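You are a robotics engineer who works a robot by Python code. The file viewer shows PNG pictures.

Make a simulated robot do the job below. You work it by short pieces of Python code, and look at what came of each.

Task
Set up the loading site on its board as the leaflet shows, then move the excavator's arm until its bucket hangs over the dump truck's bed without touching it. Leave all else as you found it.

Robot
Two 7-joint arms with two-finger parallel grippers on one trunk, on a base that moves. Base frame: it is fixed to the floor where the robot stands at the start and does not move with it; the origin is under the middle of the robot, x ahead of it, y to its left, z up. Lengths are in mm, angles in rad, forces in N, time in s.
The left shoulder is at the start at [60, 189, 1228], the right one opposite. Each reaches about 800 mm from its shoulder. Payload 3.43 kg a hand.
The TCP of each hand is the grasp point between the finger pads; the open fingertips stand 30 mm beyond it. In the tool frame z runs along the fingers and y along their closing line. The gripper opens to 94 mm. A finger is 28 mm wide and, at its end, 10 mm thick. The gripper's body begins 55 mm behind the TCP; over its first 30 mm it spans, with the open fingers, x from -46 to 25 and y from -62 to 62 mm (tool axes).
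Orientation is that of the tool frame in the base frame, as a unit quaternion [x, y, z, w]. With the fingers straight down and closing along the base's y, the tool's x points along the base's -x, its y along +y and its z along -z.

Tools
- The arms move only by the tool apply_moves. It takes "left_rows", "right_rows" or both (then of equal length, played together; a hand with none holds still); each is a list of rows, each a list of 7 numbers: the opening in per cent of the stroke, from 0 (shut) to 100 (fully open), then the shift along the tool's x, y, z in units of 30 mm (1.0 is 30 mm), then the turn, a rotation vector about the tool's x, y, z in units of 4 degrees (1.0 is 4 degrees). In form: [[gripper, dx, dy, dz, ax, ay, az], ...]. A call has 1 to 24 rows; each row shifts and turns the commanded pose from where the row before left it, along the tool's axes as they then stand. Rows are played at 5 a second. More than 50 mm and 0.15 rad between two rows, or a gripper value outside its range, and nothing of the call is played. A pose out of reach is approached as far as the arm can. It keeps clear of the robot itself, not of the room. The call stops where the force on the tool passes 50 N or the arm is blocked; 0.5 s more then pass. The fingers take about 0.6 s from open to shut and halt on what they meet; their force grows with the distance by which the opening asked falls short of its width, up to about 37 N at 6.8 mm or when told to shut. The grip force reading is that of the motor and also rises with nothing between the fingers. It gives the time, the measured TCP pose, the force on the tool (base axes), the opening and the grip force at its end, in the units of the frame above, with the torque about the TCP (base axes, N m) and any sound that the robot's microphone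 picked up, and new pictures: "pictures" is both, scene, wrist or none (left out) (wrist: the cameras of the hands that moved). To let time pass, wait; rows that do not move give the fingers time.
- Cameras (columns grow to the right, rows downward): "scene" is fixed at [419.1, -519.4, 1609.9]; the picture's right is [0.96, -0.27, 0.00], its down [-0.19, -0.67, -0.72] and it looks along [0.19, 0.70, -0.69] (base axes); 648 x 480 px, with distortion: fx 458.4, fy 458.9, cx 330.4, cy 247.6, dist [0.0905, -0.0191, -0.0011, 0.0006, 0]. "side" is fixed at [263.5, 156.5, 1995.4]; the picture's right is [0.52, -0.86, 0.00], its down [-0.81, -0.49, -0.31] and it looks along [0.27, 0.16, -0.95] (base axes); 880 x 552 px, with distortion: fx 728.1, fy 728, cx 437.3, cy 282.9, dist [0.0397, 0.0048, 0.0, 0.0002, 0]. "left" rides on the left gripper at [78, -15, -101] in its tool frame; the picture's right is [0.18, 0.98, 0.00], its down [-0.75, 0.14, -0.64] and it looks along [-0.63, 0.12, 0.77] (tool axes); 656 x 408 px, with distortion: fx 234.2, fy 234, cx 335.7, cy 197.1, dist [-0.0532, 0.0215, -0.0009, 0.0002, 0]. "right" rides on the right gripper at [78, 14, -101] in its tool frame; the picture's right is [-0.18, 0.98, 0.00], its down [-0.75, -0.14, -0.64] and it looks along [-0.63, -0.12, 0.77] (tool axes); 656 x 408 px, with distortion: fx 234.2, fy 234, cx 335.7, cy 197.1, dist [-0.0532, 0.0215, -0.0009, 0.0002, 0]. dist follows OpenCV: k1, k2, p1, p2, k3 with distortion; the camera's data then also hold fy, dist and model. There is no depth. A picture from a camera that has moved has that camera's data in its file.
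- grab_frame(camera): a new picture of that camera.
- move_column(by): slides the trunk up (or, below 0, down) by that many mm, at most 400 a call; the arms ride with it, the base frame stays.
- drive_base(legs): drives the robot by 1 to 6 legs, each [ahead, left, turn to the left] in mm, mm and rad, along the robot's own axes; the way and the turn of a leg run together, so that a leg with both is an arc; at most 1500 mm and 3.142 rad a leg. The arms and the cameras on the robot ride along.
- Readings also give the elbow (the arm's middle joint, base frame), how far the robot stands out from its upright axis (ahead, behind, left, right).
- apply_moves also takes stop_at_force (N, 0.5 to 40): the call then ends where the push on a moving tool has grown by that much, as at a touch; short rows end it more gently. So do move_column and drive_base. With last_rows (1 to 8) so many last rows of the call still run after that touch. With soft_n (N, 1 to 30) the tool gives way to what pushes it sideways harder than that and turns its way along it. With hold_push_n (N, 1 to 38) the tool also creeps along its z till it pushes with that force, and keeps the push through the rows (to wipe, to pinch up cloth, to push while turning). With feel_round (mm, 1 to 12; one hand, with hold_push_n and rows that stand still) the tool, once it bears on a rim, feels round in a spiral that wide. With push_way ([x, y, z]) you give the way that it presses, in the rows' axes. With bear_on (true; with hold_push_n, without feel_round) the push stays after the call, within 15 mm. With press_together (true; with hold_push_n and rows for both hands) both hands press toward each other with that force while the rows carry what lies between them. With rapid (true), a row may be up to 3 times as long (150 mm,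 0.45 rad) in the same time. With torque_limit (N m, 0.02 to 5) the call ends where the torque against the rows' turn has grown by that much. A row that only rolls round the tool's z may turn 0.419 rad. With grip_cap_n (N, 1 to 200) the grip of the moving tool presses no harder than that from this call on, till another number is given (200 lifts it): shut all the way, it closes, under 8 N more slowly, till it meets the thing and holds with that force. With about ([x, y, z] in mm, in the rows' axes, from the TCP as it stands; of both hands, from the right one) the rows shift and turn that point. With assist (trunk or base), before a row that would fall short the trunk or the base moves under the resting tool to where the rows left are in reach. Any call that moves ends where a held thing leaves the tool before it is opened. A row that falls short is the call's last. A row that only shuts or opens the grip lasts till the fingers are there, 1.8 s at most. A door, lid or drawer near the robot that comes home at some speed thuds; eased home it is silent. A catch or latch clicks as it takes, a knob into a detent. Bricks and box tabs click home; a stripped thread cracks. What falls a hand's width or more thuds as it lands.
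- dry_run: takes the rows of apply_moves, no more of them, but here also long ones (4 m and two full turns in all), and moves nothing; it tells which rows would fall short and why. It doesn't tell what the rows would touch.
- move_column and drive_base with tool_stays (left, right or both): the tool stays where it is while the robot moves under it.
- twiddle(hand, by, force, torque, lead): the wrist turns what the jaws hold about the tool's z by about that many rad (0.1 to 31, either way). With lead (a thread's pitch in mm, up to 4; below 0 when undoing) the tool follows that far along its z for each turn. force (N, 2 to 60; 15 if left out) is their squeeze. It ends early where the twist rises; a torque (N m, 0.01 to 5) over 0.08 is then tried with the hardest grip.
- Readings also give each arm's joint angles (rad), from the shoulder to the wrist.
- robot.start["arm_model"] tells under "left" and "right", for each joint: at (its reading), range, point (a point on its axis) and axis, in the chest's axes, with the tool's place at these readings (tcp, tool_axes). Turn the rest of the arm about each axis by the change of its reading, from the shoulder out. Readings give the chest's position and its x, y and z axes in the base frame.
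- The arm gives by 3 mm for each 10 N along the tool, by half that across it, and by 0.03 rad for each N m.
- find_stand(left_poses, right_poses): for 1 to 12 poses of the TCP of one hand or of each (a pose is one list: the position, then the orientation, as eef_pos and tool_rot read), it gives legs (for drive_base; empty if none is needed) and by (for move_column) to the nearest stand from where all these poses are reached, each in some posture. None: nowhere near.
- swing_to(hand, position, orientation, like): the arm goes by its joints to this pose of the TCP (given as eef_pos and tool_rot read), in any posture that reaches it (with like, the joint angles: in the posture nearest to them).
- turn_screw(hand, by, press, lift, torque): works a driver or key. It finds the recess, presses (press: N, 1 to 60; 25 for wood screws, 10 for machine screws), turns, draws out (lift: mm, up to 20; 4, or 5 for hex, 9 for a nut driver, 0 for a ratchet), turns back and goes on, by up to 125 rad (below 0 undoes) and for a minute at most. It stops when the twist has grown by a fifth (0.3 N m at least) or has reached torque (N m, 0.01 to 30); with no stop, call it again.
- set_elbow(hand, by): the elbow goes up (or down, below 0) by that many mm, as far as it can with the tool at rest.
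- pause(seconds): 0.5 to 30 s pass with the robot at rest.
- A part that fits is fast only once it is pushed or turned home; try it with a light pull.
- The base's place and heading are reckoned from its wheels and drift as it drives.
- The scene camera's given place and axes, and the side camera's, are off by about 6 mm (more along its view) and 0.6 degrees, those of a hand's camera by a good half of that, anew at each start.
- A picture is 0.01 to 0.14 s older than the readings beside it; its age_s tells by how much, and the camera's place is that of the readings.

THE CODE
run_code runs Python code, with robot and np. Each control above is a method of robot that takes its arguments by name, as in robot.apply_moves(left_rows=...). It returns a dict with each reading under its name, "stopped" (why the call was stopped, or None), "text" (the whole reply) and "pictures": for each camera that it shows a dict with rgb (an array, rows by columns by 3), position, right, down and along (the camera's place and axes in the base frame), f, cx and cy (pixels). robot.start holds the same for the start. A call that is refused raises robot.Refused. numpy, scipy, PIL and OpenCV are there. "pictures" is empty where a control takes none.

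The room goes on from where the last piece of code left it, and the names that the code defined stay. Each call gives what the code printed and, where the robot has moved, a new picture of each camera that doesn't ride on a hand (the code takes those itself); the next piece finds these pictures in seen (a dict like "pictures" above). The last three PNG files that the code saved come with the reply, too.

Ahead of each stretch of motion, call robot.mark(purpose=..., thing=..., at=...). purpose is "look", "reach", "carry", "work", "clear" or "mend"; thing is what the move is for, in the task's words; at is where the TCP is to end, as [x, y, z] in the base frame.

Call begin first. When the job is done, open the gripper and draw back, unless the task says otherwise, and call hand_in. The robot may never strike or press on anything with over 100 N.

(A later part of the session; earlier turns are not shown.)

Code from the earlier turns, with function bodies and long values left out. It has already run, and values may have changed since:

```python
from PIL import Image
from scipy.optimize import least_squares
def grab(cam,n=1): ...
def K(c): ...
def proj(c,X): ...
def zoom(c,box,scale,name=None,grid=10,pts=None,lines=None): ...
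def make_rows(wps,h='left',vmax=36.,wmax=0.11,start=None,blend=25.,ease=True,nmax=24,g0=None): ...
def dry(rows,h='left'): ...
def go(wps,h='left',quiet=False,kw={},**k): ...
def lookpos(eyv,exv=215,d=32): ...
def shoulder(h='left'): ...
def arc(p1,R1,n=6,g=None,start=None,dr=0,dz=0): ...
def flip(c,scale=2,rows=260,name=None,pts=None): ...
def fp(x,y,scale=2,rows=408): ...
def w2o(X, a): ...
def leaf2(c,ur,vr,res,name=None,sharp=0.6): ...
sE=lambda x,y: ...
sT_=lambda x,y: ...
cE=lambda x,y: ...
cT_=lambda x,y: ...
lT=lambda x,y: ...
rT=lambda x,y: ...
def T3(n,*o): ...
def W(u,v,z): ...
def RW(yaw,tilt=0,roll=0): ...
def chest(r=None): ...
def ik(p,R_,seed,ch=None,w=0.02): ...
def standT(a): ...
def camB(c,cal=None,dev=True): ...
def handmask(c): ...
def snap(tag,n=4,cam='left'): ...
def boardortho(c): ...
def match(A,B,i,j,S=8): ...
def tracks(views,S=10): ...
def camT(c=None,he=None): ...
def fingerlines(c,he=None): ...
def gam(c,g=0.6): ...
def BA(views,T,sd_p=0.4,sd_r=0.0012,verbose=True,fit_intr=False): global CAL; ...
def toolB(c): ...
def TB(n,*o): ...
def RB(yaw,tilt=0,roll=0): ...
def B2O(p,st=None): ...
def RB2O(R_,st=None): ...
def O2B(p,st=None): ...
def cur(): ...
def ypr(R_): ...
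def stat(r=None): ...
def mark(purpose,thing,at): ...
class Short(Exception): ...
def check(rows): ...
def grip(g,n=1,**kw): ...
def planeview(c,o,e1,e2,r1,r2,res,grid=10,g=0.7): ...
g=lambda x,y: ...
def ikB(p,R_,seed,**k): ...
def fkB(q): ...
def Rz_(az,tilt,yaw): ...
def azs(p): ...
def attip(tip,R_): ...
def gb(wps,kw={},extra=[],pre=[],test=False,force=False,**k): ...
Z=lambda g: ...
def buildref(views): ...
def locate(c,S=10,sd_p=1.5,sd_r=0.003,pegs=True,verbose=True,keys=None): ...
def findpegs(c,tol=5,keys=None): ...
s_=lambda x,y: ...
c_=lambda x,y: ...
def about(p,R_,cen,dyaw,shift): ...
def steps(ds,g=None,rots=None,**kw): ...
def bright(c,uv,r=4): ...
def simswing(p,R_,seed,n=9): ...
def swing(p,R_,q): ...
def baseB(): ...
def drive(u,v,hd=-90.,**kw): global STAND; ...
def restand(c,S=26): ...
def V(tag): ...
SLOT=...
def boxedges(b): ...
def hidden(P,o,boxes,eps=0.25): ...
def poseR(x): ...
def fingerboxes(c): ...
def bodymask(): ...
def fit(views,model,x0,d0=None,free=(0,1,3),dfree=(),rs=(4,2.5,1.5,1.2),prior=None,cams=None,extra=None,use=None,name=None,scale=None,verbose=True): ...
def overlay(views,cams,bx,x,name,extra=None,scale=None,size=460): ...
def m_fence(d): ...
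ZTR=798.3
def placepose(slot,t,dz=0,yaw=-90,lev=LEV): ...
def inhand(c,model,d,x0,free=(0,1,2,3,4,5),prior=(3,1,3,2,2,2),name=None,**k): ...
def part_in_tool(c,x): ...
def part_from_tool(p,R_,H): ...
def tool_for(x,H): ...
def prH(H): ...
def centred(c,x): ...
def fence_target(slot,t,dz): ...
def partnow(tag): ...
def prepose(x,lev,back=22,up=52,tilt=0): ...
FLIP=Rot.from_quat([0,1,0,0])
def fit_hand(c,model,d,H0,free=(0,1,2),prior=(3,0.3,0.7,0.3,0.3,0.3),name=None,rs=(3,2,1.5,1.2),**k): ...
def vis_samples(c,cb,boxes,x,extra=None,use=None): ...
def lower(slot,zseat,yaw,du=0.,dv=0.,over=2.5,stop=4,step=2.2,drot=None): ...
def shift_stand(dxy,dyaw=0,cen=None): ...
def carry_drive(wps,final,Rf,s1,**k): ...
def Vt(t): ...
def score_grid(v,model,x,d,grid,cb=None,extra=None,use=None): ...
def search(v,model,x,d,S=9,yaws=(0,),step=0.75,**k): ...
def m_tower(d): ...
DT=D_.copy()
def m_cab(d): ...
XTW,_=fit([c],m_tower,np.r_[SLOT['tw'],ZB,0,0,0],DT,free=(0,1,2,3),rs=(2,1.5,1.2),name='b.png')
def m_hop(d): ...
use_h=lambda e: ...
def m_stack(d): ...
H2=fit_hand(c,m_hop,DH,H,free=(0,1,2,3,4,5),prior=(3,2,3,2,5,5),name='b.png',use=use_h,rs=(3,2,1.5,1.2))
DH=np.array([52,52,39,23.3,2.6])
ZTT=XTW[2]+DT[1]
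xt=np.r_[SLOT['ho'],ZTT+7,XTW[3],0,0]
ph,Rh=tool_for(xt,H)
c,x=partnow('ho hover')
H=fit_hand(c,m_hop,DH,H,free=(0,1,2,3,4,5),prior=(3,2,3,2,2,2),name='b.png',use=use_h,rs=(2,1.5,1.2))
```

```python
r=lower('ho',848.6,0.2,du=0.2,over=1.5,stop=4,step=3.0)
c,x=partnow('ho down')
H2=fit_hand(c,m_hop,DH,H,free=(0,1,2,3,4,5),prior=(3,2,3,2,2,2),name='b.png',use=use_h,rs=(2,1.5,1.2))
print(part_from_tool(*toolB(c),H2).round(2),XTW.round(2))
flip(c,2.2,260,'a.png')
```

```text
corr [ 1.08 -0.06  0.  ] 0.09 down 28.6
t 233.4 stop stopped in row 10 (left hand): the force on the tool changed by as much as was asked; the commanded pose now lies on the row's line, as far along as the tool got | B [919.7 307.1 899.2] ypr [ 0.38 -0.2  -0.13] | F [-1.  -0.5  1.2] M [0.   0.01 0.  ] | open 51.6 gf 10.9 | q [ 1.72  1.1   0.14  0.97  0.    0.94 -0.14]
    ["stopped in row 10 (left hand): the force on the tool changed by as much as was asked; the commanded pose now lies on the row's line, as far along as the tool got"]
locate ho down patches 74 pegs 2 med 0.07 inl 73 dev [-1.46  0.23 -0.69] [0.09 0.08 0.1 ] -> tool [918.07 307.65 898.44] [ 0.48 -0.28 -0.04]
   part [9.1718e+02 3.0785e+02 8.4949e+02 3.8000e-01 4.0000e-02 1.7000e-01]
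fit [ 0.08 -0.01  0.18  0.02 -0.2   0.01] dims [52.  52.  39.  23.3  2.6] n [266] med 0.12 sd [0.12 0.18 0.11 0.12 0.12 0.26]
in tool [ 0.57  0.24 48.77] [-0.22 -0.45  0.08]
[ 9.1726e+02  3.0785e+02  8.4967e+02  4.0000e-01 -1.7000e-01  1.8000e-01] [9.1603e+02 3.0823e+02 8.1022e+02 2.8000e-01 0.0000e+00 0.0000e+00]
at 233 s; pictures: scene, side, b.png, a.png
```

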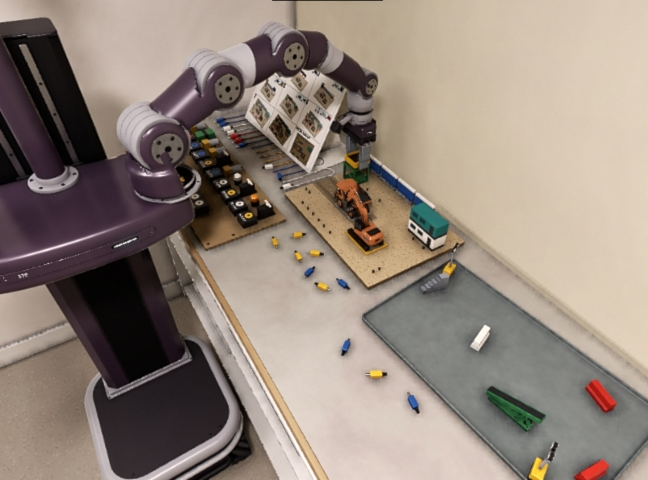

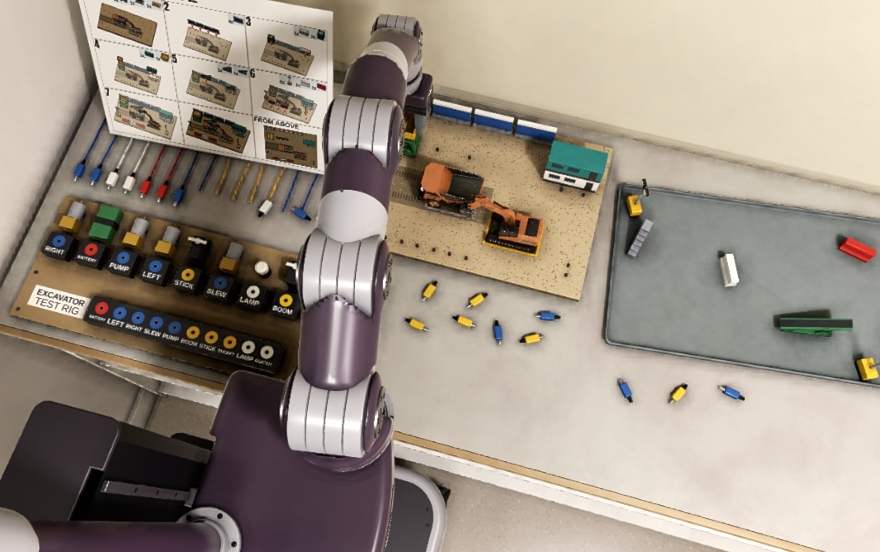

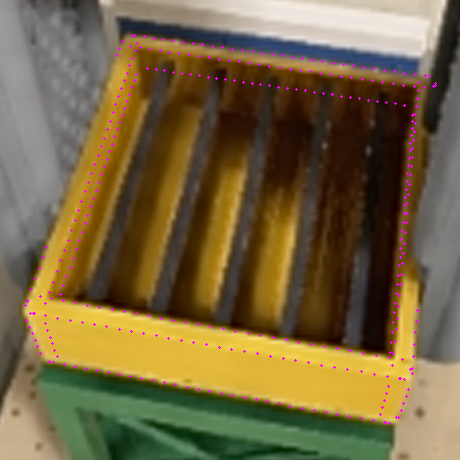

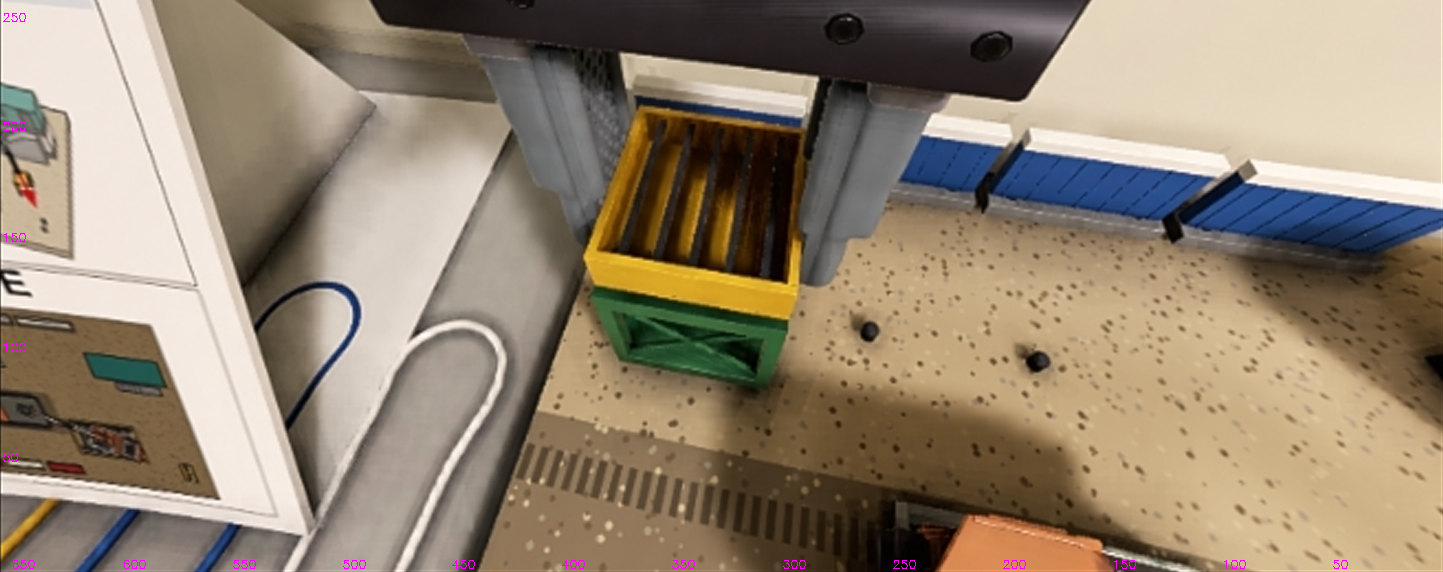

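```python
p0,R0_=cur()
mark('clear','yellow hopper',p0+[-10,0,40])
r=steps([[-0.9,0.2,0.8],[0,0,0],[0,0,0]],g=[56,64,72])
c=snap('ho rel'); locate(c)
x=np.r_[SLOT['ho'],844.5,0.2,0,0]
XHO,_=fit([c],m_hop,x,DH,free=(0,1,2,3,4,5),rs=(3,2,1.5,1.2),use=use_h,prior=[3,3,5,3,3,3],name='b.png')
flip(c,2.2,260,'a.png')
```

```text
t 234.5 stop None | B [917.8 308.3 898. ] ypr [ 0.48 -0.37  0.04] | F [-0.2 -0.6 -0.1] M [ 0.01 -0.   -0.03] | open 67.5 gf 0.0 | q [ 1.72  1.1   0.14  0.97  0.    0.94 -0.14]
locate ho rel patches 70 pegs 2 med 0.07 inl 69 dev [-0.34 -0.37  1.09] [-0.08  0.02 -0.  ] -> tool [917.42 307.8  899.07] [ 0.48 -0.4  -0.03]
fit [ 9.1672e+02  3.0812e+02  8.4509e+02  3.4000e-01 -1.9000e-01 -1.2000e-01] dims [52.  52.  39.  23.3  2.6] n [309] med 0.13 sd [0.11 0.14 0.11 0.09 0.12 0.23]
at 235 s; pictures: scene, side, b.png, a.png
```

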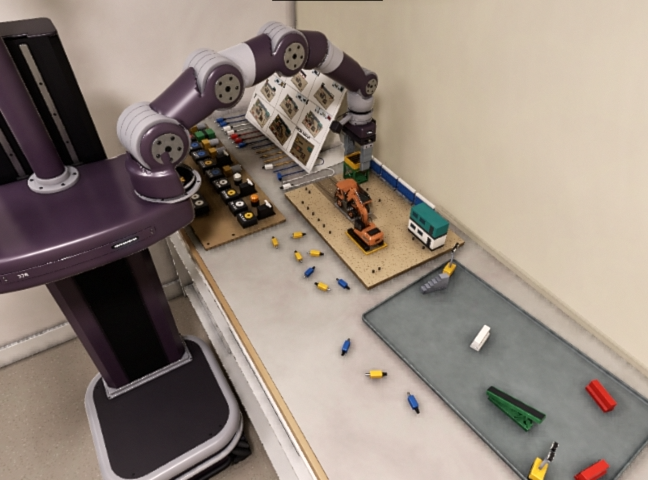

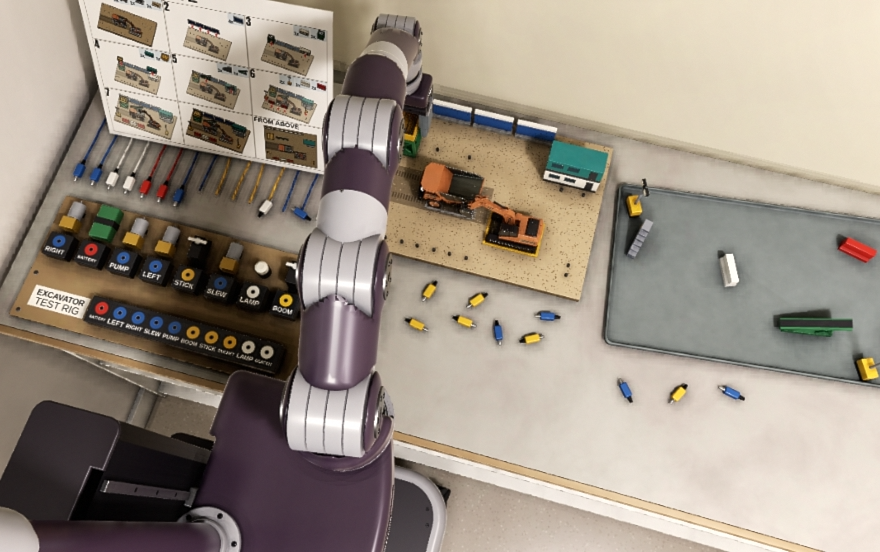

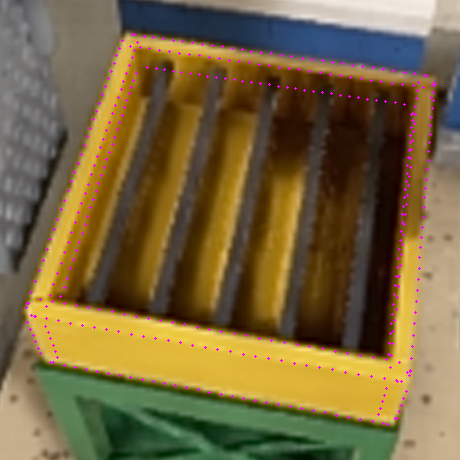

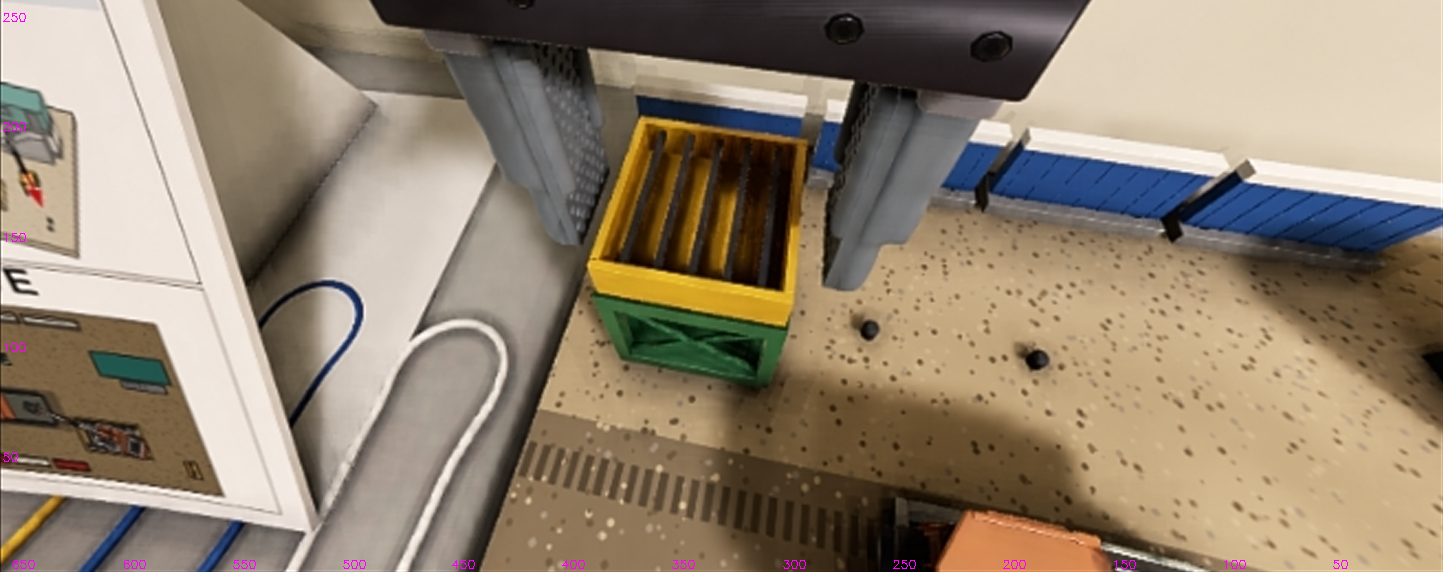

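```python
def m_st(d):
    L,W,h,hb,n=d[0],d[1]/2,d[2],d[3],6; tr=d[4]; r=(h-hb)/n
    bx=[(-L/2,L/2,-W,W,0,hb+r)]
    for i in range(1,n): bx.append((-L/2+i*tr,L/2,-W,W,hb+i*r,hb+(i+1)*r))
    return bx
def use_s(e):   # only outline edges: drop the inner seams between the stacked boxes
    a,b=e
    if abs(a[2]-b[2])<0.01 and 0.1<a[2]<DS[2]-0.1:
        if abs(a[0]-b[0])>0.01: return False
        if a[0]>DS[0]/2-0.1: return False
    return True
def ex_s(d):
    L,W,h,hb,n=d[0],d[1]/2,d[2],d[3],6; tr=d[4]; r=(h-hb)/n
    return [[[-L/2+i*tr,s*W,hb+(i+1)*r],[-L/2+(i+1)*tr,s*W,hb+(i+1)*r]] for i in range(n-1) for s in (-1,1)]
DS=np.array([60,15,39,7,8.5]); xs0=np.array([832,-137,ZTR,-15,0,0.])
ims=[]
for t in ('fA pre','fB pre','wc pre','wc at','ho pre'):
    v=Vt(t); cb=camB(v); P=np.array([832,-137,815.]); uv=proj(cb,P); h=np.clip(234*48/np.linalg.norm(P-cb['position']),25,80); print(t,uv.round())
    ims.append(zoom(gam(v,0.7),(uv[0]-h,uv[1]-h,uv[0]+h+1,uv[1]+h+1),460/(2*h),grid=0)[:460,:460][::-1,::-1])
ims.append(ims[0]*0)
Image.fromarray(np.vstack([np.hstack(ims[i:i+3]) for i in range(0,6,3)])).save('a.png')
v=Vt('wc at'); x=search(v,m_st,xs0,DS,S=8,yaws=(-4,-2,0,2,4),use=use_s,extra=ex_s); x,D_=fit([v],m_st,x,DS,dfree=range(5),rs=(3,2,1.5,1.2),use=use_s,extra=ex_s,name='b.png')
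```

```text
fA pre [338. 226.]
fB pre [319.  35.]
wc pre [512. 185.]
wc at [569. 215.]
ho pre [412.  39.]
search 12.27 [ 834.5 -136.   798.3  -11.     0.     0. ]
fit [ 833.99 -137.08  798.3   -13.1     0.      0.  ] dims [59.5  13.8  40.67  7.77  7.93] n [231] med 0.12 sd [0.12 0.1  0.23 0.22 0.14 0.1  0.18 0.03]
at 235 s; pictures: a.png, b.png
```

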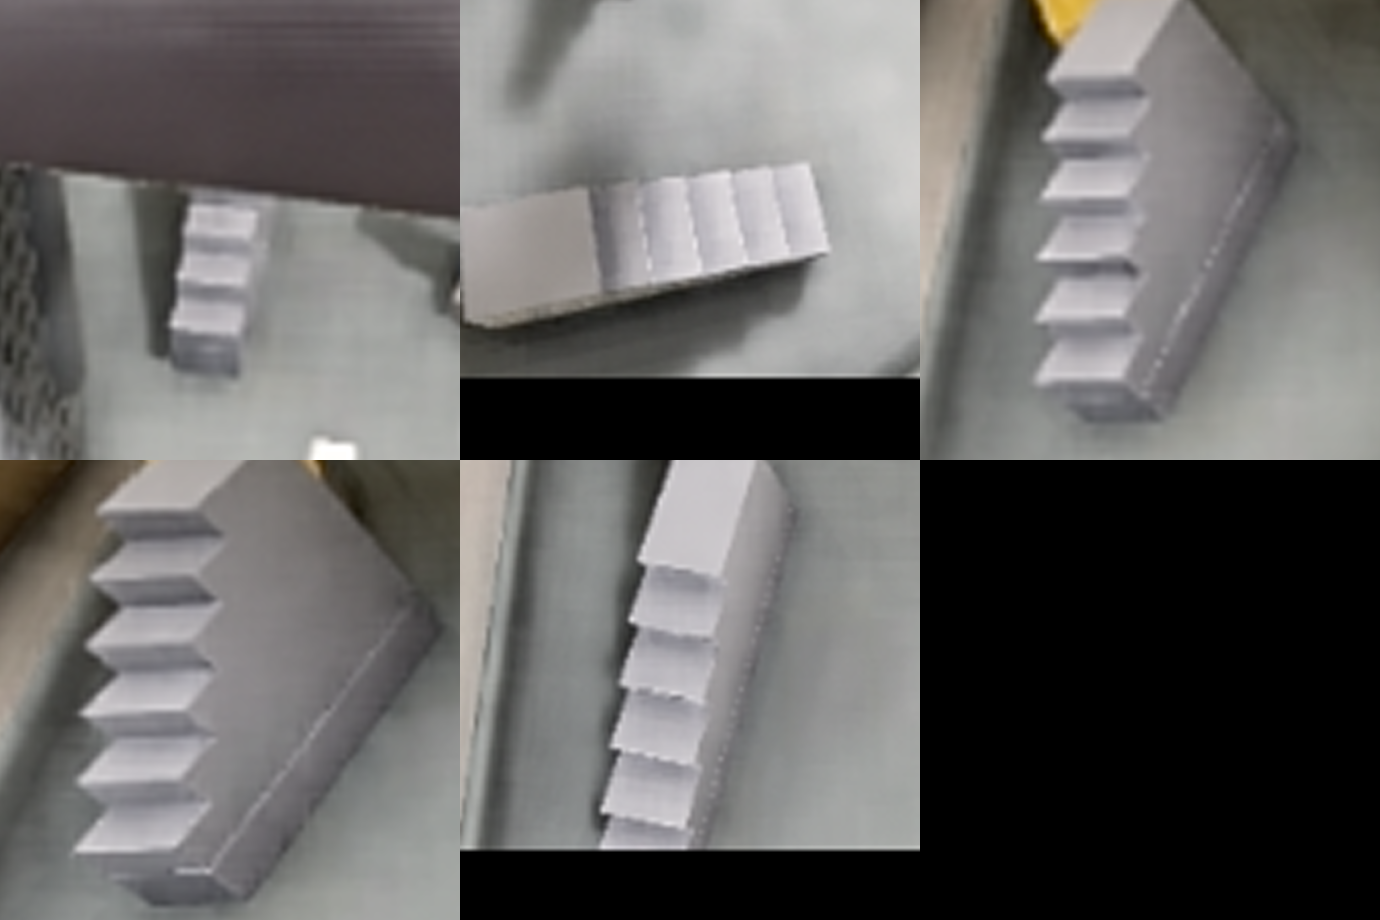

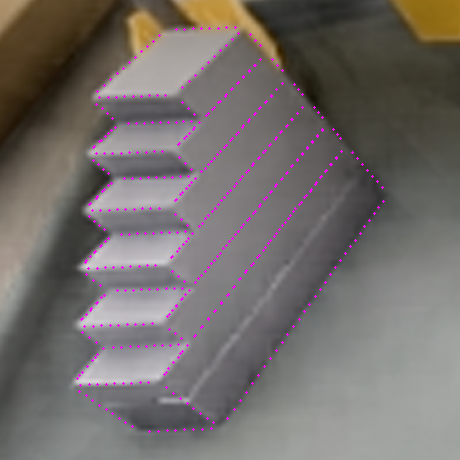

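```python
DS=D_.copy(); xs0=x.copy()
ims=[]
for t,P in (('ho pre',(900,-119,845)),('ho at',(900,-119,850)),('wc pre',(705,-545,845)),('fD pre',(705,-545,845)),('fA pre',(900,-119,845)),('fC pre',(705,-545,845))):
    v=Vt(t); cb=camB(v); P=np.array(P,float); uv=proj(cb,P); h=np.clip(234*70/np.linalg.norm(P-cb['position']),25,90); print(t,uv.round())
    ims.append(zoom(gam(v,0.7),(uv[0]-h,uv[1]-h,uv[0]+h+1,uv[1]+h+1),460/(2*h),grid=0)[:460,:460][::-1,::-1])
Image.fromarray(np.vstack([np.hstack(ims[i:i+3]) for i in range(0,6,3)])).save('a.png')
def m_lamp(d):
    L,W,hb,hy,zh0,zh1,x0,x1,t=d[0]/2,d[1]/2,d[2],d[3],d[4],d[5],d[6],d[7],d[8]/2
    return [(-L,L,-W,W,0,hb),(-L,L,-W,W,hb,hy),(x0,x1,-t,t,zh0,zh1),(-x1,-x0,-t,t,zh0,zh1)]
DL=np.array([34,20,7,22,76,87,3,17,6.])
for t,x0 in (('ho at',[900,-119,ZTR,15,0,0]),('ho pre',[900,-119,ZTR,15,0,0]),('wc pre',[705,-545,ZTR,20,0,0])):
    v=Vt(t); x=search(v,m_lamp,np.array(x0,float),DL,S=10,yaws=range(-15,16,3)); x,D_=fit([v],m_lamp,x,DL,dfree=range(9),rs=(3,2,1.5,1.2),name={'ho at':'b.png','ho pre':None,'wc pre':'c.png'}[t])
```

```text
ho pre [433. 146.]
ho at [479. 177.]
wc pre [ 75. 194.]
fD pre [62. 57.]
fA pre [354. 275.]
fC pre [112. 232.]
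search 10.47 [ 907.2 -109.5  798.3   24.     0.     0. ]
fit [ 910.08 -106.63  798.3    23.62    0.      0.  ] dims [2.729e+01 2.350e+01 1.000e-02 1.553e+01 7.565e+01 8.476e+01 3.400e+00
 1.709e+01 6.510e+00] n [271] med 0.15 sd [0.22 0.21 0.12 0.52 0.19 0.18 0.49 0.2  0.17 0.1  0.09 0.07]
search 13.08 [ 901.2 -115.5  798.3   24.     0.     0. ]
fit [ 902.62 -114.73  798.3    23.56    0.      0.  ] dims [33.44 18.21  0.   15.44 77.84 86.19  3.11 15.45  5.94] n [222] med 0.12 sd [0.15 0.12 0.18 0.27 0.13 0.28 0.29 0.31 0.21 0.14 0.12 0.09]
search 12.63 [ 709.2 -535.5  798.3   23.     0.     0. ]
fit [ 708.43 -533.21  798.3    23.08    0.      0.  ] dims [36.2  18.56  7.99 22.61 79.28 89.58  2.42 16.89  0.  ] n [285] med 0.09 sd [0.07 0.17 0.26 0.19 0.2  0.13 0.13 0.1  0.09 0.07 0.1  0.13]
at 235 s; pictures: a.png, b.png, c.png
```

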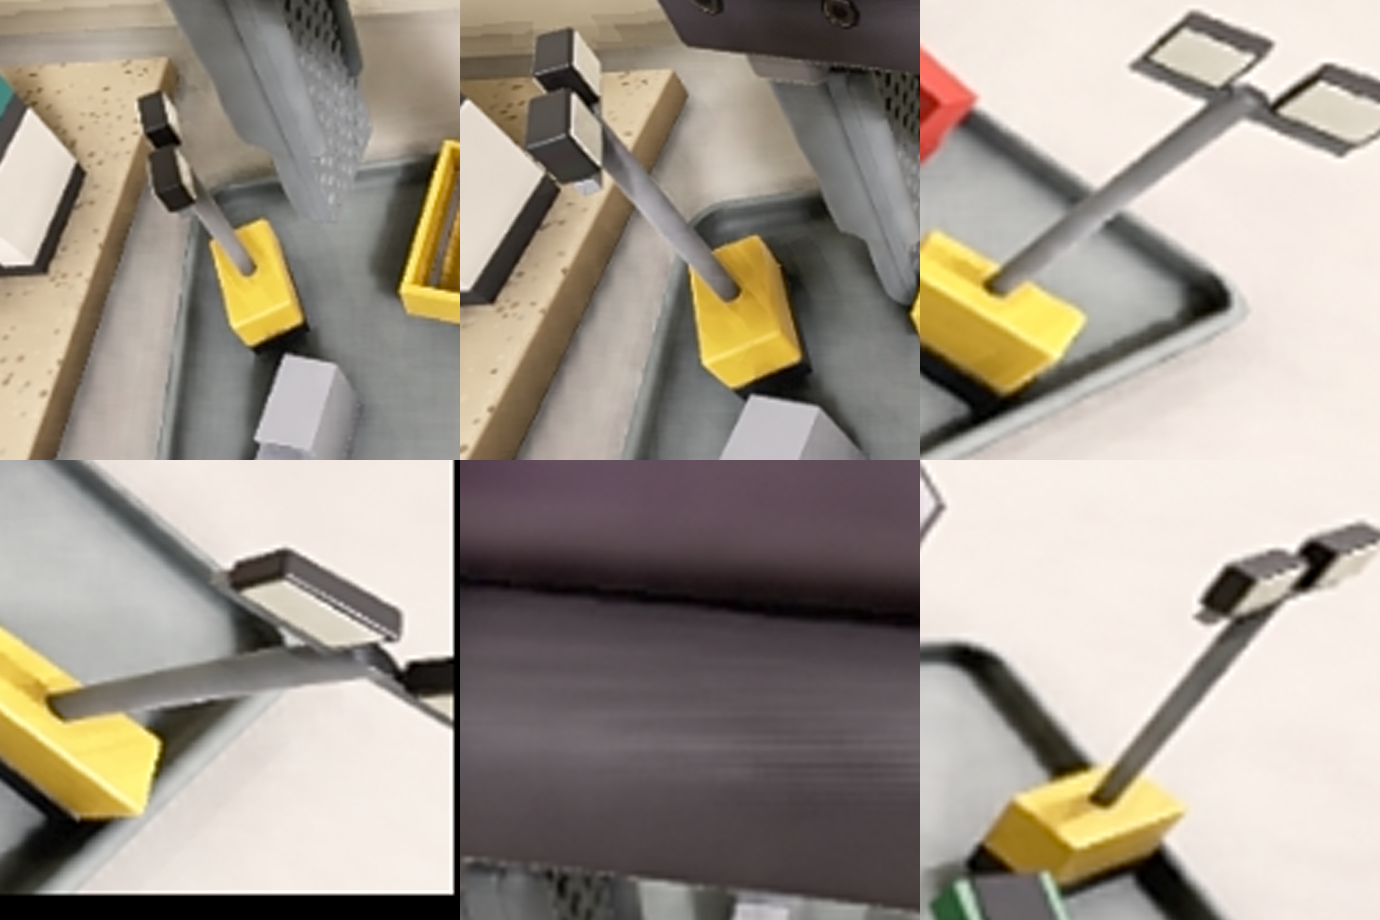

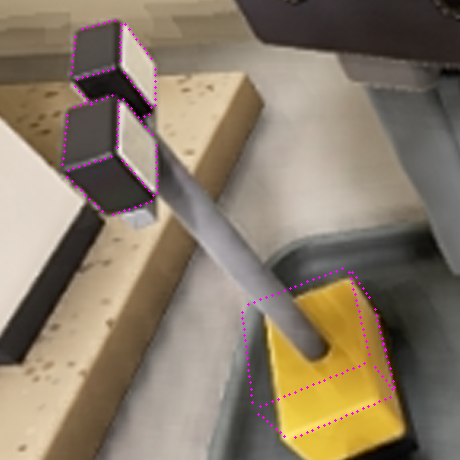

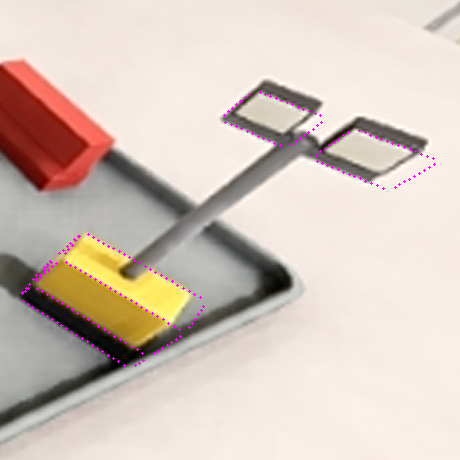

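```python
a=zoom(gam(Vt('ho at'),0.6),(420,100,560,265),5.5,grid=10)
b=zoom(gam(Vt('ho pre'),0.6),(395,95,480,200),8.64,grid=10)
n=min(a.shape[0],b.shape[0]); Image.fromarray(np.hstack([a[:n],b[:n]])).save('a.png')
a=zoom(gam(Vt('wc pre'),0.6),(5,150,150,250),9,grid=10,name='b.png')
```

```text
at 235 s; pictures: a.png, b.png
```

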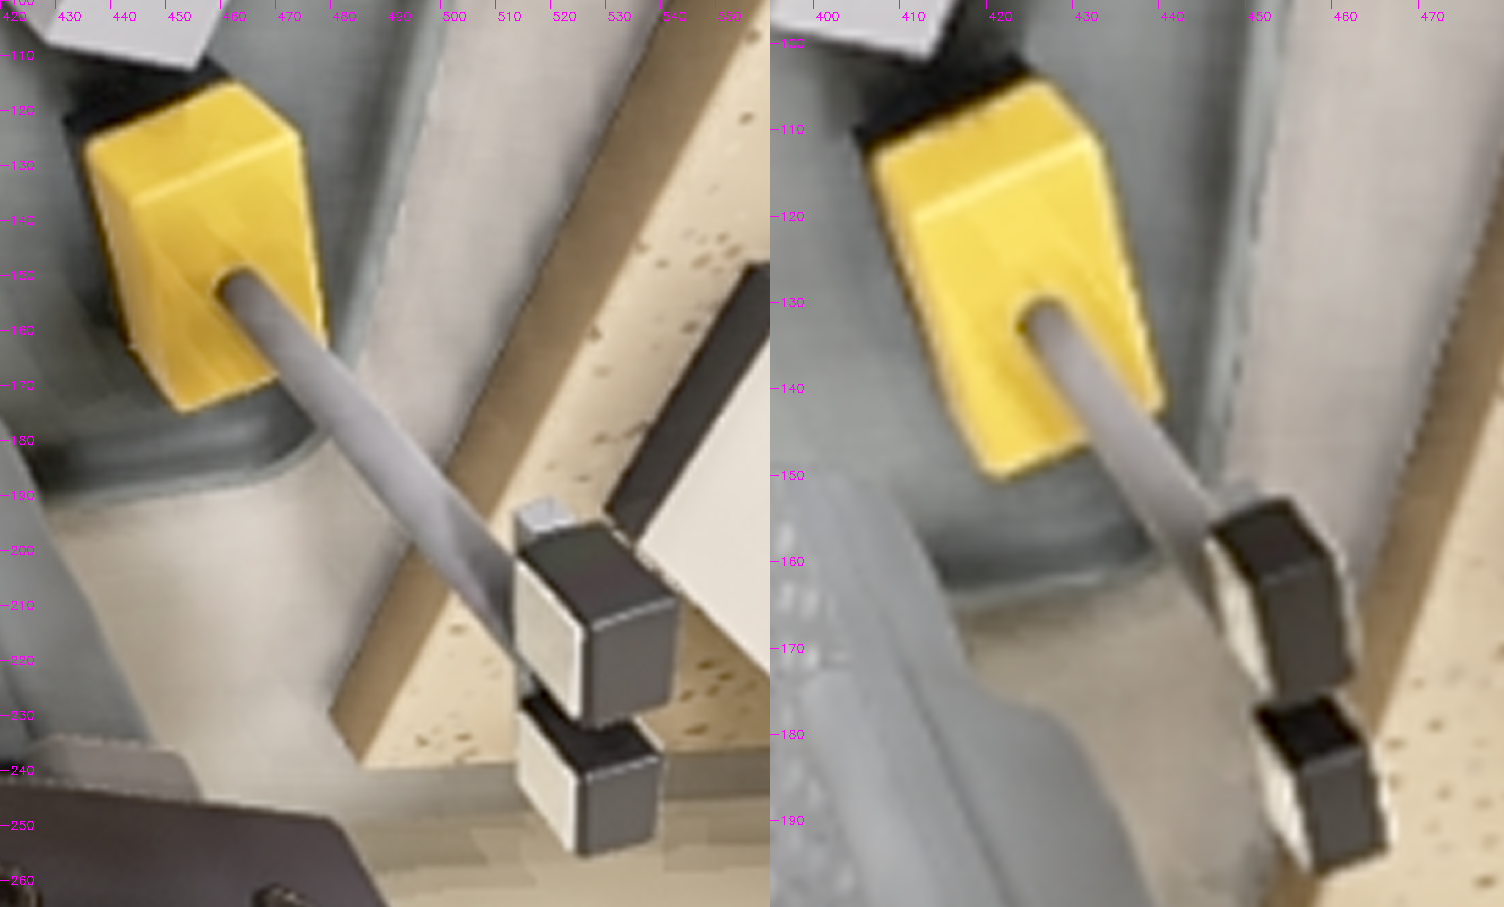

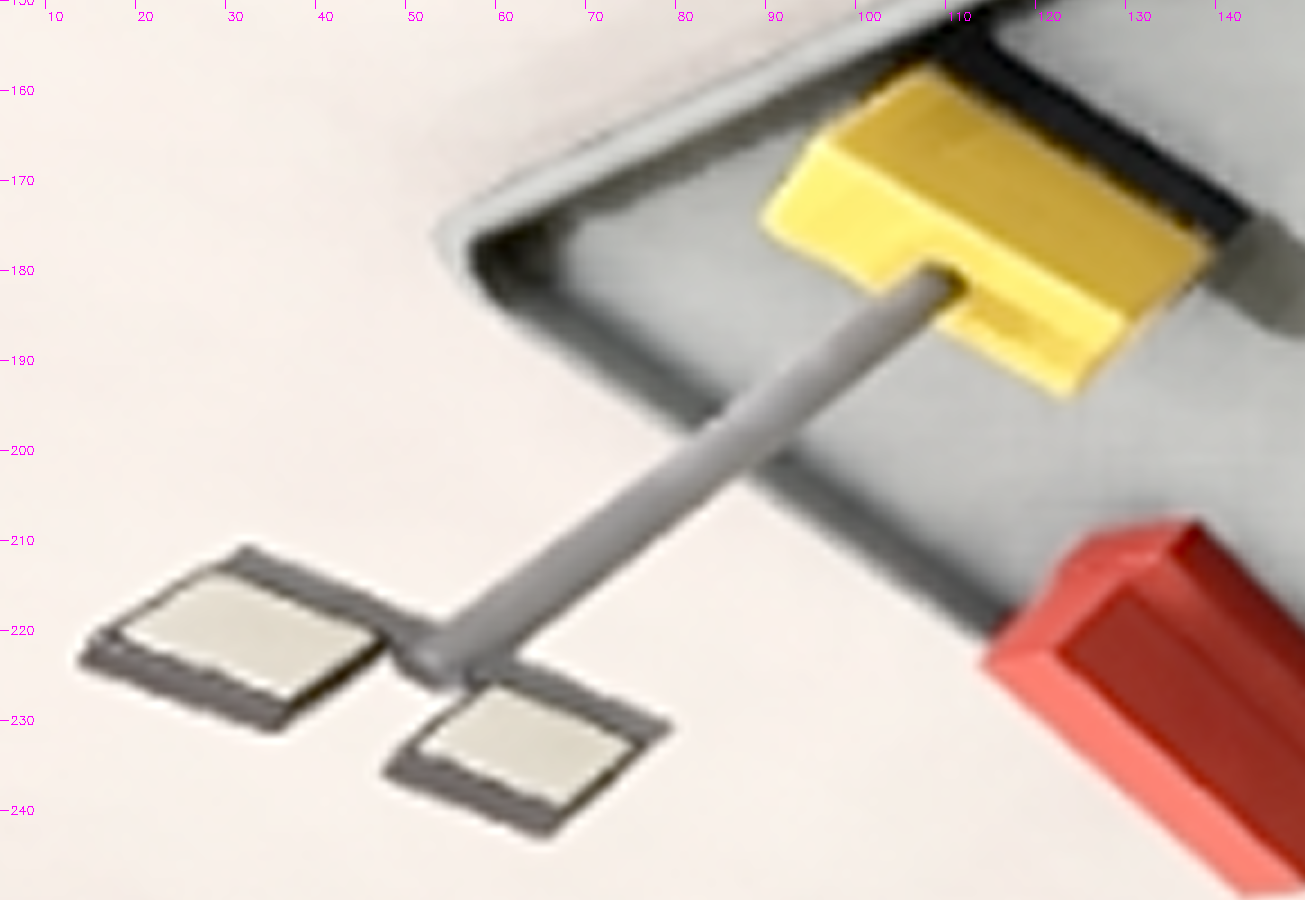

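```python
obs=[('ho at',0,[((-1,-1,'0'),(432,121.5)),((-1,-1,'b'),(435.5,126.5)),((-1,1,'b'),(462,115)),((-1,-1,'y'),(443.7,137)),((-1,1,'y'),(474.3,124.5)),((1,-1,'y'),(453.3,174.7)),
 ((-1,-1,'o'),(526.7,214.3)),((-1,1,'o'),(543.5,208.5)),((-1,-1,'i'),(527,232.7)),((-1,1,'i'),(542.5,228.3)),((1,-1,'o'),(525.5,256)),((1,1,'o'),(539,252)),((1,1,'i'),(540,237))]),
 ('ho pre',1,[((-1,-1,'0'),(404.8,110)),((-1,-1,'b'),(406.8,112.9)),((-1,1,'b'),(426.3,104)),((-1,-1,'y'),(411.8,120.5)),((-1,1,'y'),(433,110.9)),((1,-1,'y'),(420.5,150.6)),((1,1,'y'),(441,141.9)),((1,-1,'o'),(457.7,196.6)),((1,1,'o'),(466.8,193.4)),((-1,-1,'o'),(451.7,162.1))]),
 ('wc pre',2,[((-1,1,'y'),(95.6,165.3)),((-1,-1,'y'),(89.1,174.4)),((1,1,'y'),(130.6,185.6)),((1,-1,'y'),(123.9,194.4)),((-1,1,'b'),(107.8,157.2)),((1,1,'b'),(140,177.6)),((1,1,'0'),(144.4,173.9)),((-1,-1,'o'),(13.7,223.1)),((1,-1,'o'),(65.6,243.3)),((-1,-1,'i'),(35.2,231.7)),((1,-1,'i'),(47.2,235.8))])]
def lp(k,d):
    sx,sy,w=k
    if w in '0by': return [sx*d[0]/2,sy*d[1]/2,{'0':0,'b':d[2],'y':d[3]}[w]]
    return [sx*(d[6] if w=='o' else d[5]),sy*d[7]/2,d[4]]
def f(p):
    d=p[9:]; out=[]
    for t,i,L in obs:
        x=np.r_[p[3*i:3*i+2],ZTR,p[3*i+2],0,0]; P=poseR(x).apply([lp(k,d) for k,_ in L])+x[:3]; out.append((proj(camB(Vt(t)),P)-np.array([u for _,u in L])).ravel())
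    return np.concatenate(out)
s=least_squares(f,np.r_[900,-119,20,900,-119,20,705,-540,20,34,20,7,22,87,3,17,6.]); print(s.x.round(2),np.abs(s.fun).max().round(2),np.abs(s.fun).mean().round(2))
d=s.x[9:]; DL=np.array([d[0],d[1],d[2],d[3],d[4]-9,d[4],d[5],d[6],d[7]])
xl1,DL=fit([Vt('ho at')],m_lamp,np.r_[s.x[0:2],ZTR,s.x[2],0,0],DL,dfree=range(9),rs=(1.5,1.2),name='a.png')
xl2,D_=fit([Vt('wc pre')],m_lamp,np.r_[s.x[6:8],ZTR,s.x[8],0,0],DL,dfree=range(9),rs=(1.5,1.2),name='b.png')
```

```text
[ 900.75 -115.51   23.5   898.57 -117.62   22.84  709.79 -531.28   22.64
   31.43   17.32    7.94   23.42   91.97    3.18   14.75    5.52] 0.92 0.37
fit [ 900.31 -116.12  798.3    23.44    0.      0.  ] dims [31.09 17.45  7.84 24.51 84.22 92.3   3.18 15.05  5.95] n [322] med 0.17 sd [0.22 0.21 0.11 0.25 0.12 0.4  0.4  0.2  0.17 0.09 0.1  0.05]
fit [ 710.11 -532.48  798.3    22.84    0.      0.  ] dims [32.12 18.54  7.97 22.61 83.9  91.2   3.4  14.92  6.83] n [255] med 0.09 sd [0.06 0.17 0.27 0.13 0.21 0.14 0.14 0.12 0.09 0.09 0.07 0.18]
at 235 s; pictures: a.png, b.png
```

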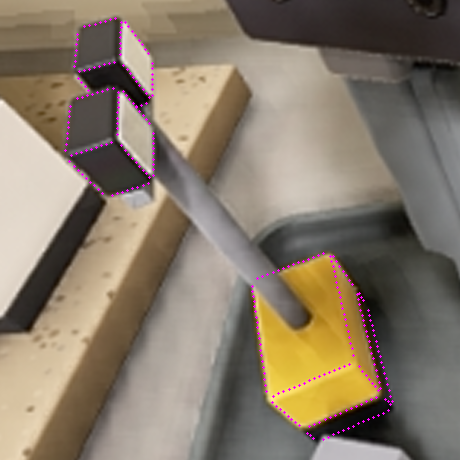

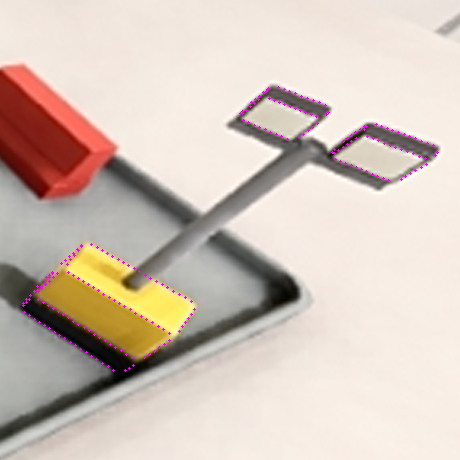

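```python
DL=np.array([31.8,18,7.9,23.2,84,91.8,3.2,15,6.])
ims=[]
for t in ('fC pre','fD pre','tw pre','te pre','te at','wc pre','exc pre','fB pre'):
    v=Vt(t); cb=camB(v); P=np.array([757,-435,825.]); uv=proj(cb,P); h=np.clip(234*72/np.linalg.norm(P-cb['position']),25,110)
    if (P-cb['position'])@cb['along']>0 and -20<uv[0]<676 and -20<uv[1]<260:
        print(t,uv.round()); ims.append(zoom(gam(v,0.6),(uv[0]-h,uv[1]-h,uv[0]+h+1,uv[1]+h+1),480/(2*h),grid=0)[:480,:480][::-1,::-1])
while len(ims)%3: ims.append(ims[0]*0)
Image.fromarray(np.vstack([np.hstack(ims[i:i+3]) for i in range(0,len(ims),3)])).save('a.png')
cv_=grab('scene',6); cv_['fixed']='scene'; sv=grab('side',6); sv['fixed']='side'
a=np.radians(-83.5)
im1=planeview(camB(cv_),[757,-435,ZTR],[np.cos(a),np.sin(a),0],[0,0,1],(-70,70),(-15,75),0.15)
im2=planeview(camB(Vt('te pre')),[757,-435,ZTR],[np.cos(a),np.sin(a),0],[0,0,1],(-70,70),(-15,75),0.15)
Image.fromarray(np.vstack([im1,im2])).save('b.png')
```

```text
fC pre [127. 133.]
fD pre [256.  65.]
tw pre [386.  42.]
te pre [609.  65.]
wc pre [219. 198.]
at 235 s; pictures: a.png, b.png
```

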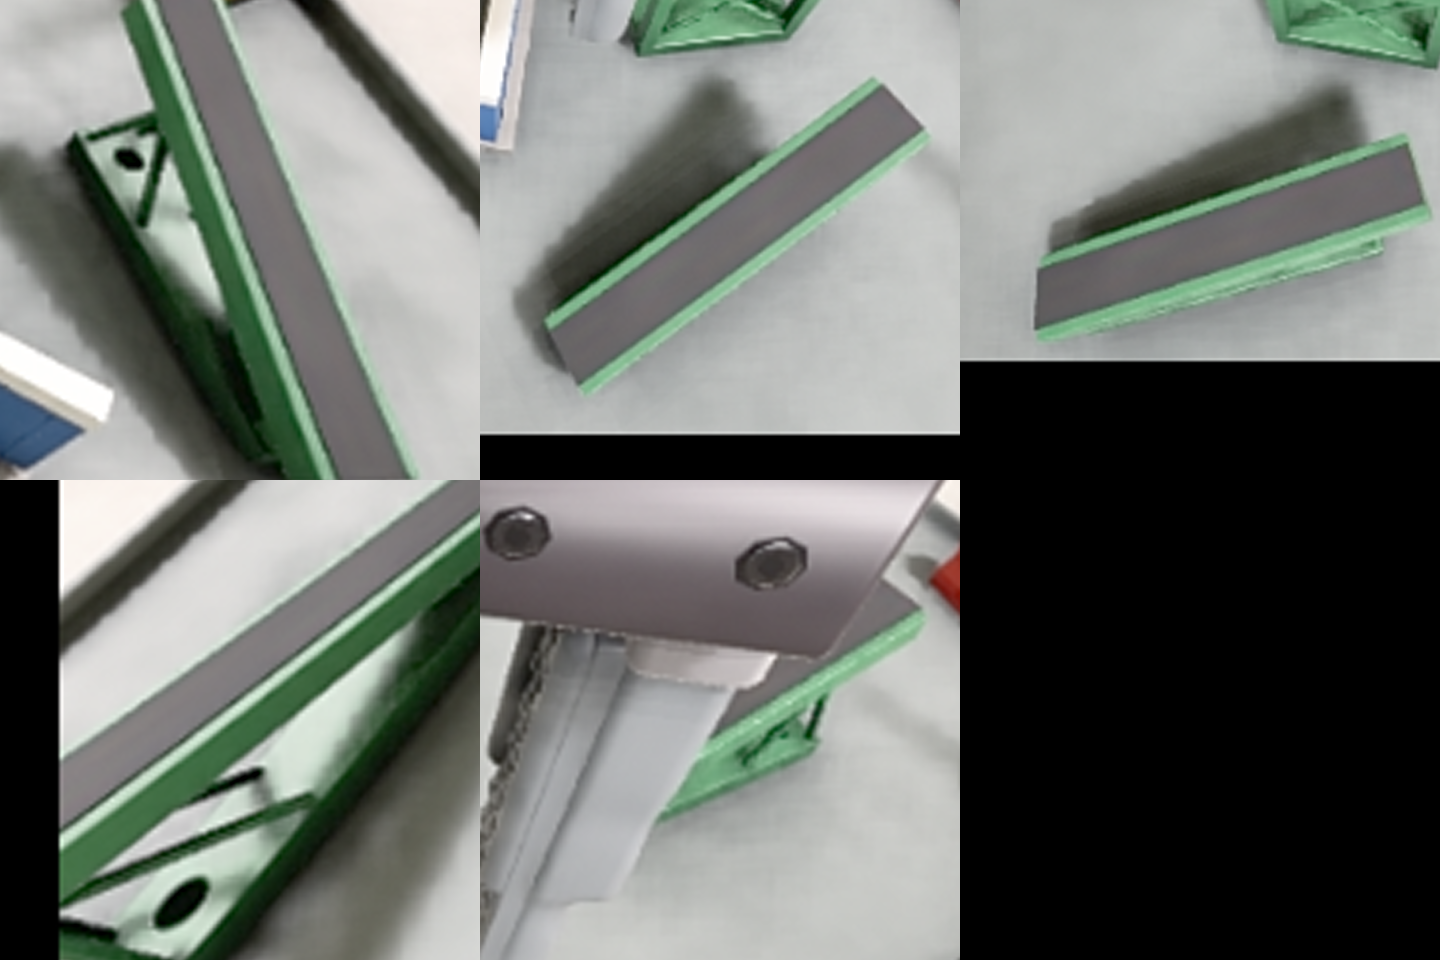

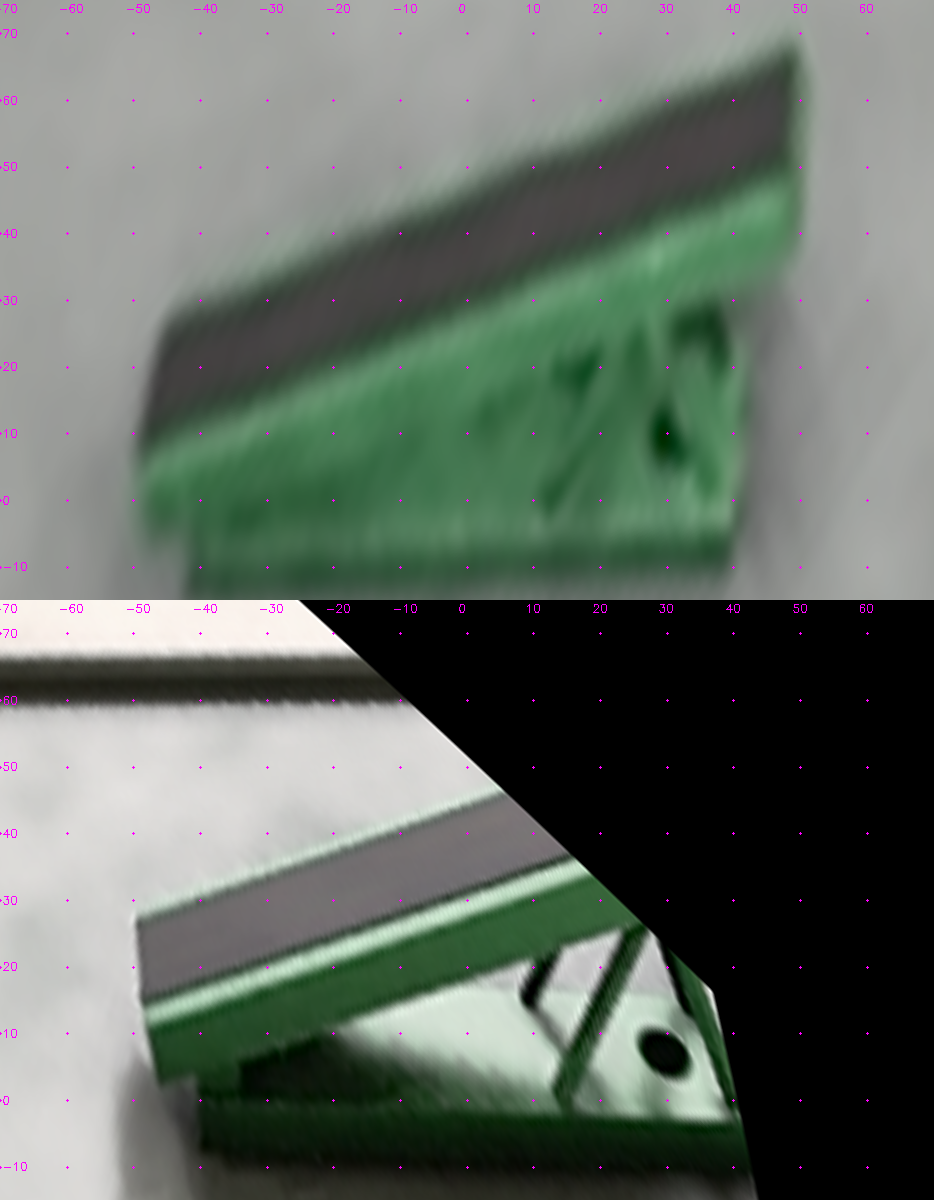

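```python
def belt(d):
    s=np.radians(d[6]); t=np.array([np.cos(s),0,np.sin(s)]); n=np.array([-np.sin(s),0,np.cos(s)]); o=np.array([d[3],0,d[4]]); return o,t,n
def m_cv(d):
    o,t,n=belt(d); bx=[(-d[0]/2,d[0]/2,-d[1]/2,d[1]/2,0,d[2])]; w=d[7]/2-0.377; N=16
    for i in range(N):
        a=o+t*(-d[5]/2+d[5]*i/N); b=o+t*(-d[5]/2+d[5]*(i+1)/N); bx.append((a[0]+(2.5 if i==0 else 0),b[0],-w,w,b[2]-d[8]/np.cos(np.radians(d[6]))+0.5,a[2]-0.5))
    return bx
def ex_cv(d):
    o,t,n=belt(d); L=d[5]/2; E=[]; Y=lambda y:np.array([0,y,0])
    for s in (-1,1):
        w=s*d[7]/2; E+=[[o-L*t+Y(w),o+L*t+Y(w)],[o-L*t+Y(s*d[9]/2),o+L*t+Y(s*d[9]/2)],[o-L*t+Y(w)-d[8]*n,o+L*t+Y(w)-d[8]*n]]
        E+=[[o+s*L*t+Y(-d[7]/2),o+s*L*t+Y(d[7]/2)]]
        for e in (-1,1): E+=[[o+e*L*t+Y(w),o+e*L*t+Y(w)-d[8]*n]]
    return E
NB=len(boxedges((0,1,0,1,0,1)))
def use_c(e):
    a,b=e; dd=np.abs(b-a)
    axis=(dd>1e-6).sum()==1
    if not axis: return True
    if max(a[2],b[2])<=DC[2]+1.5 and (dd[0]>60 or abs(a[0])>37 and abs(a[0])<43): return True
    return dd[1]>1 and abs(a[0])>43 and abs(abs(a[1])-DC[7]/2)<0.2
DC=np.array([80,20,7,0,37.5,104,21,21,9,15.]); xc=np.array([757,-435,ZTR,-83.5,0,0])
for t,nm in (('fD pre','a.png'),('tw pre',None),('te pre','b.png'),('fC pre','c.png')):
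    v=Vt(t); x=search(v,m_cv,xc,DC,S=8,yaws=(-3,-1.5,0,1.5,3),use=use_c,extra=ex_cv); x,D_=fit([v],m_cv,x,DC,rs=(2,1.5,1.2),use=use_c,extra=ex_cv,name=nm,dfree=(7,9))
```

```text
search 11.15 [ 755.  -434.8  798.3  -82.     0.     0. ]
fit [ 754.4  -431.61  798.3   -81.52    0.      0.  ] dims [ 80.    20.     7.     0.    37.5  104.    21.    20.54   9.    15.33] n [126] med 0.17 sd [0.59 3.92 0.07 0.21 0.13]
search 10.56 [ 756.5 -440.8  798.3  -82.     0.     0. ]
fit [ 756.47 -440.38  798.3   -81.59    0.      0.  ] dims [ 80.    20.     7.     0.    37.5  104.    21.    22.01   9.    15.21] n [226] med 0.16 sd [0.03 0.08 0.06 0.11 0.06]
search 12.43 [ 756.5 -434.   798.3  -82.     0.     0. ]
fit [ 756.91 -434.25  798.3   -81.54    0.      0.  ] dims [ 80.    20.     7.     0.    37.5  104.    21.    18.72   9.    13.65] n [166] med 0.15 sd [0.07 0.14 0.14 0.2  0.12]
search 12.1 [ 755.8 -436.2  798.3  -82.     0.     0. ]
fit [ 756.77 -435.89  798.3   -81.82    0.      0.  ] dims [ 80.    20.     7.     0.    37.5  104.    21.    18.15   9.    13.51] n [235] med 0.15 sd [0.04 0.17 0.07 0.13 0.09]
at 235 s; pictures: a.png, b.png, c.png
```

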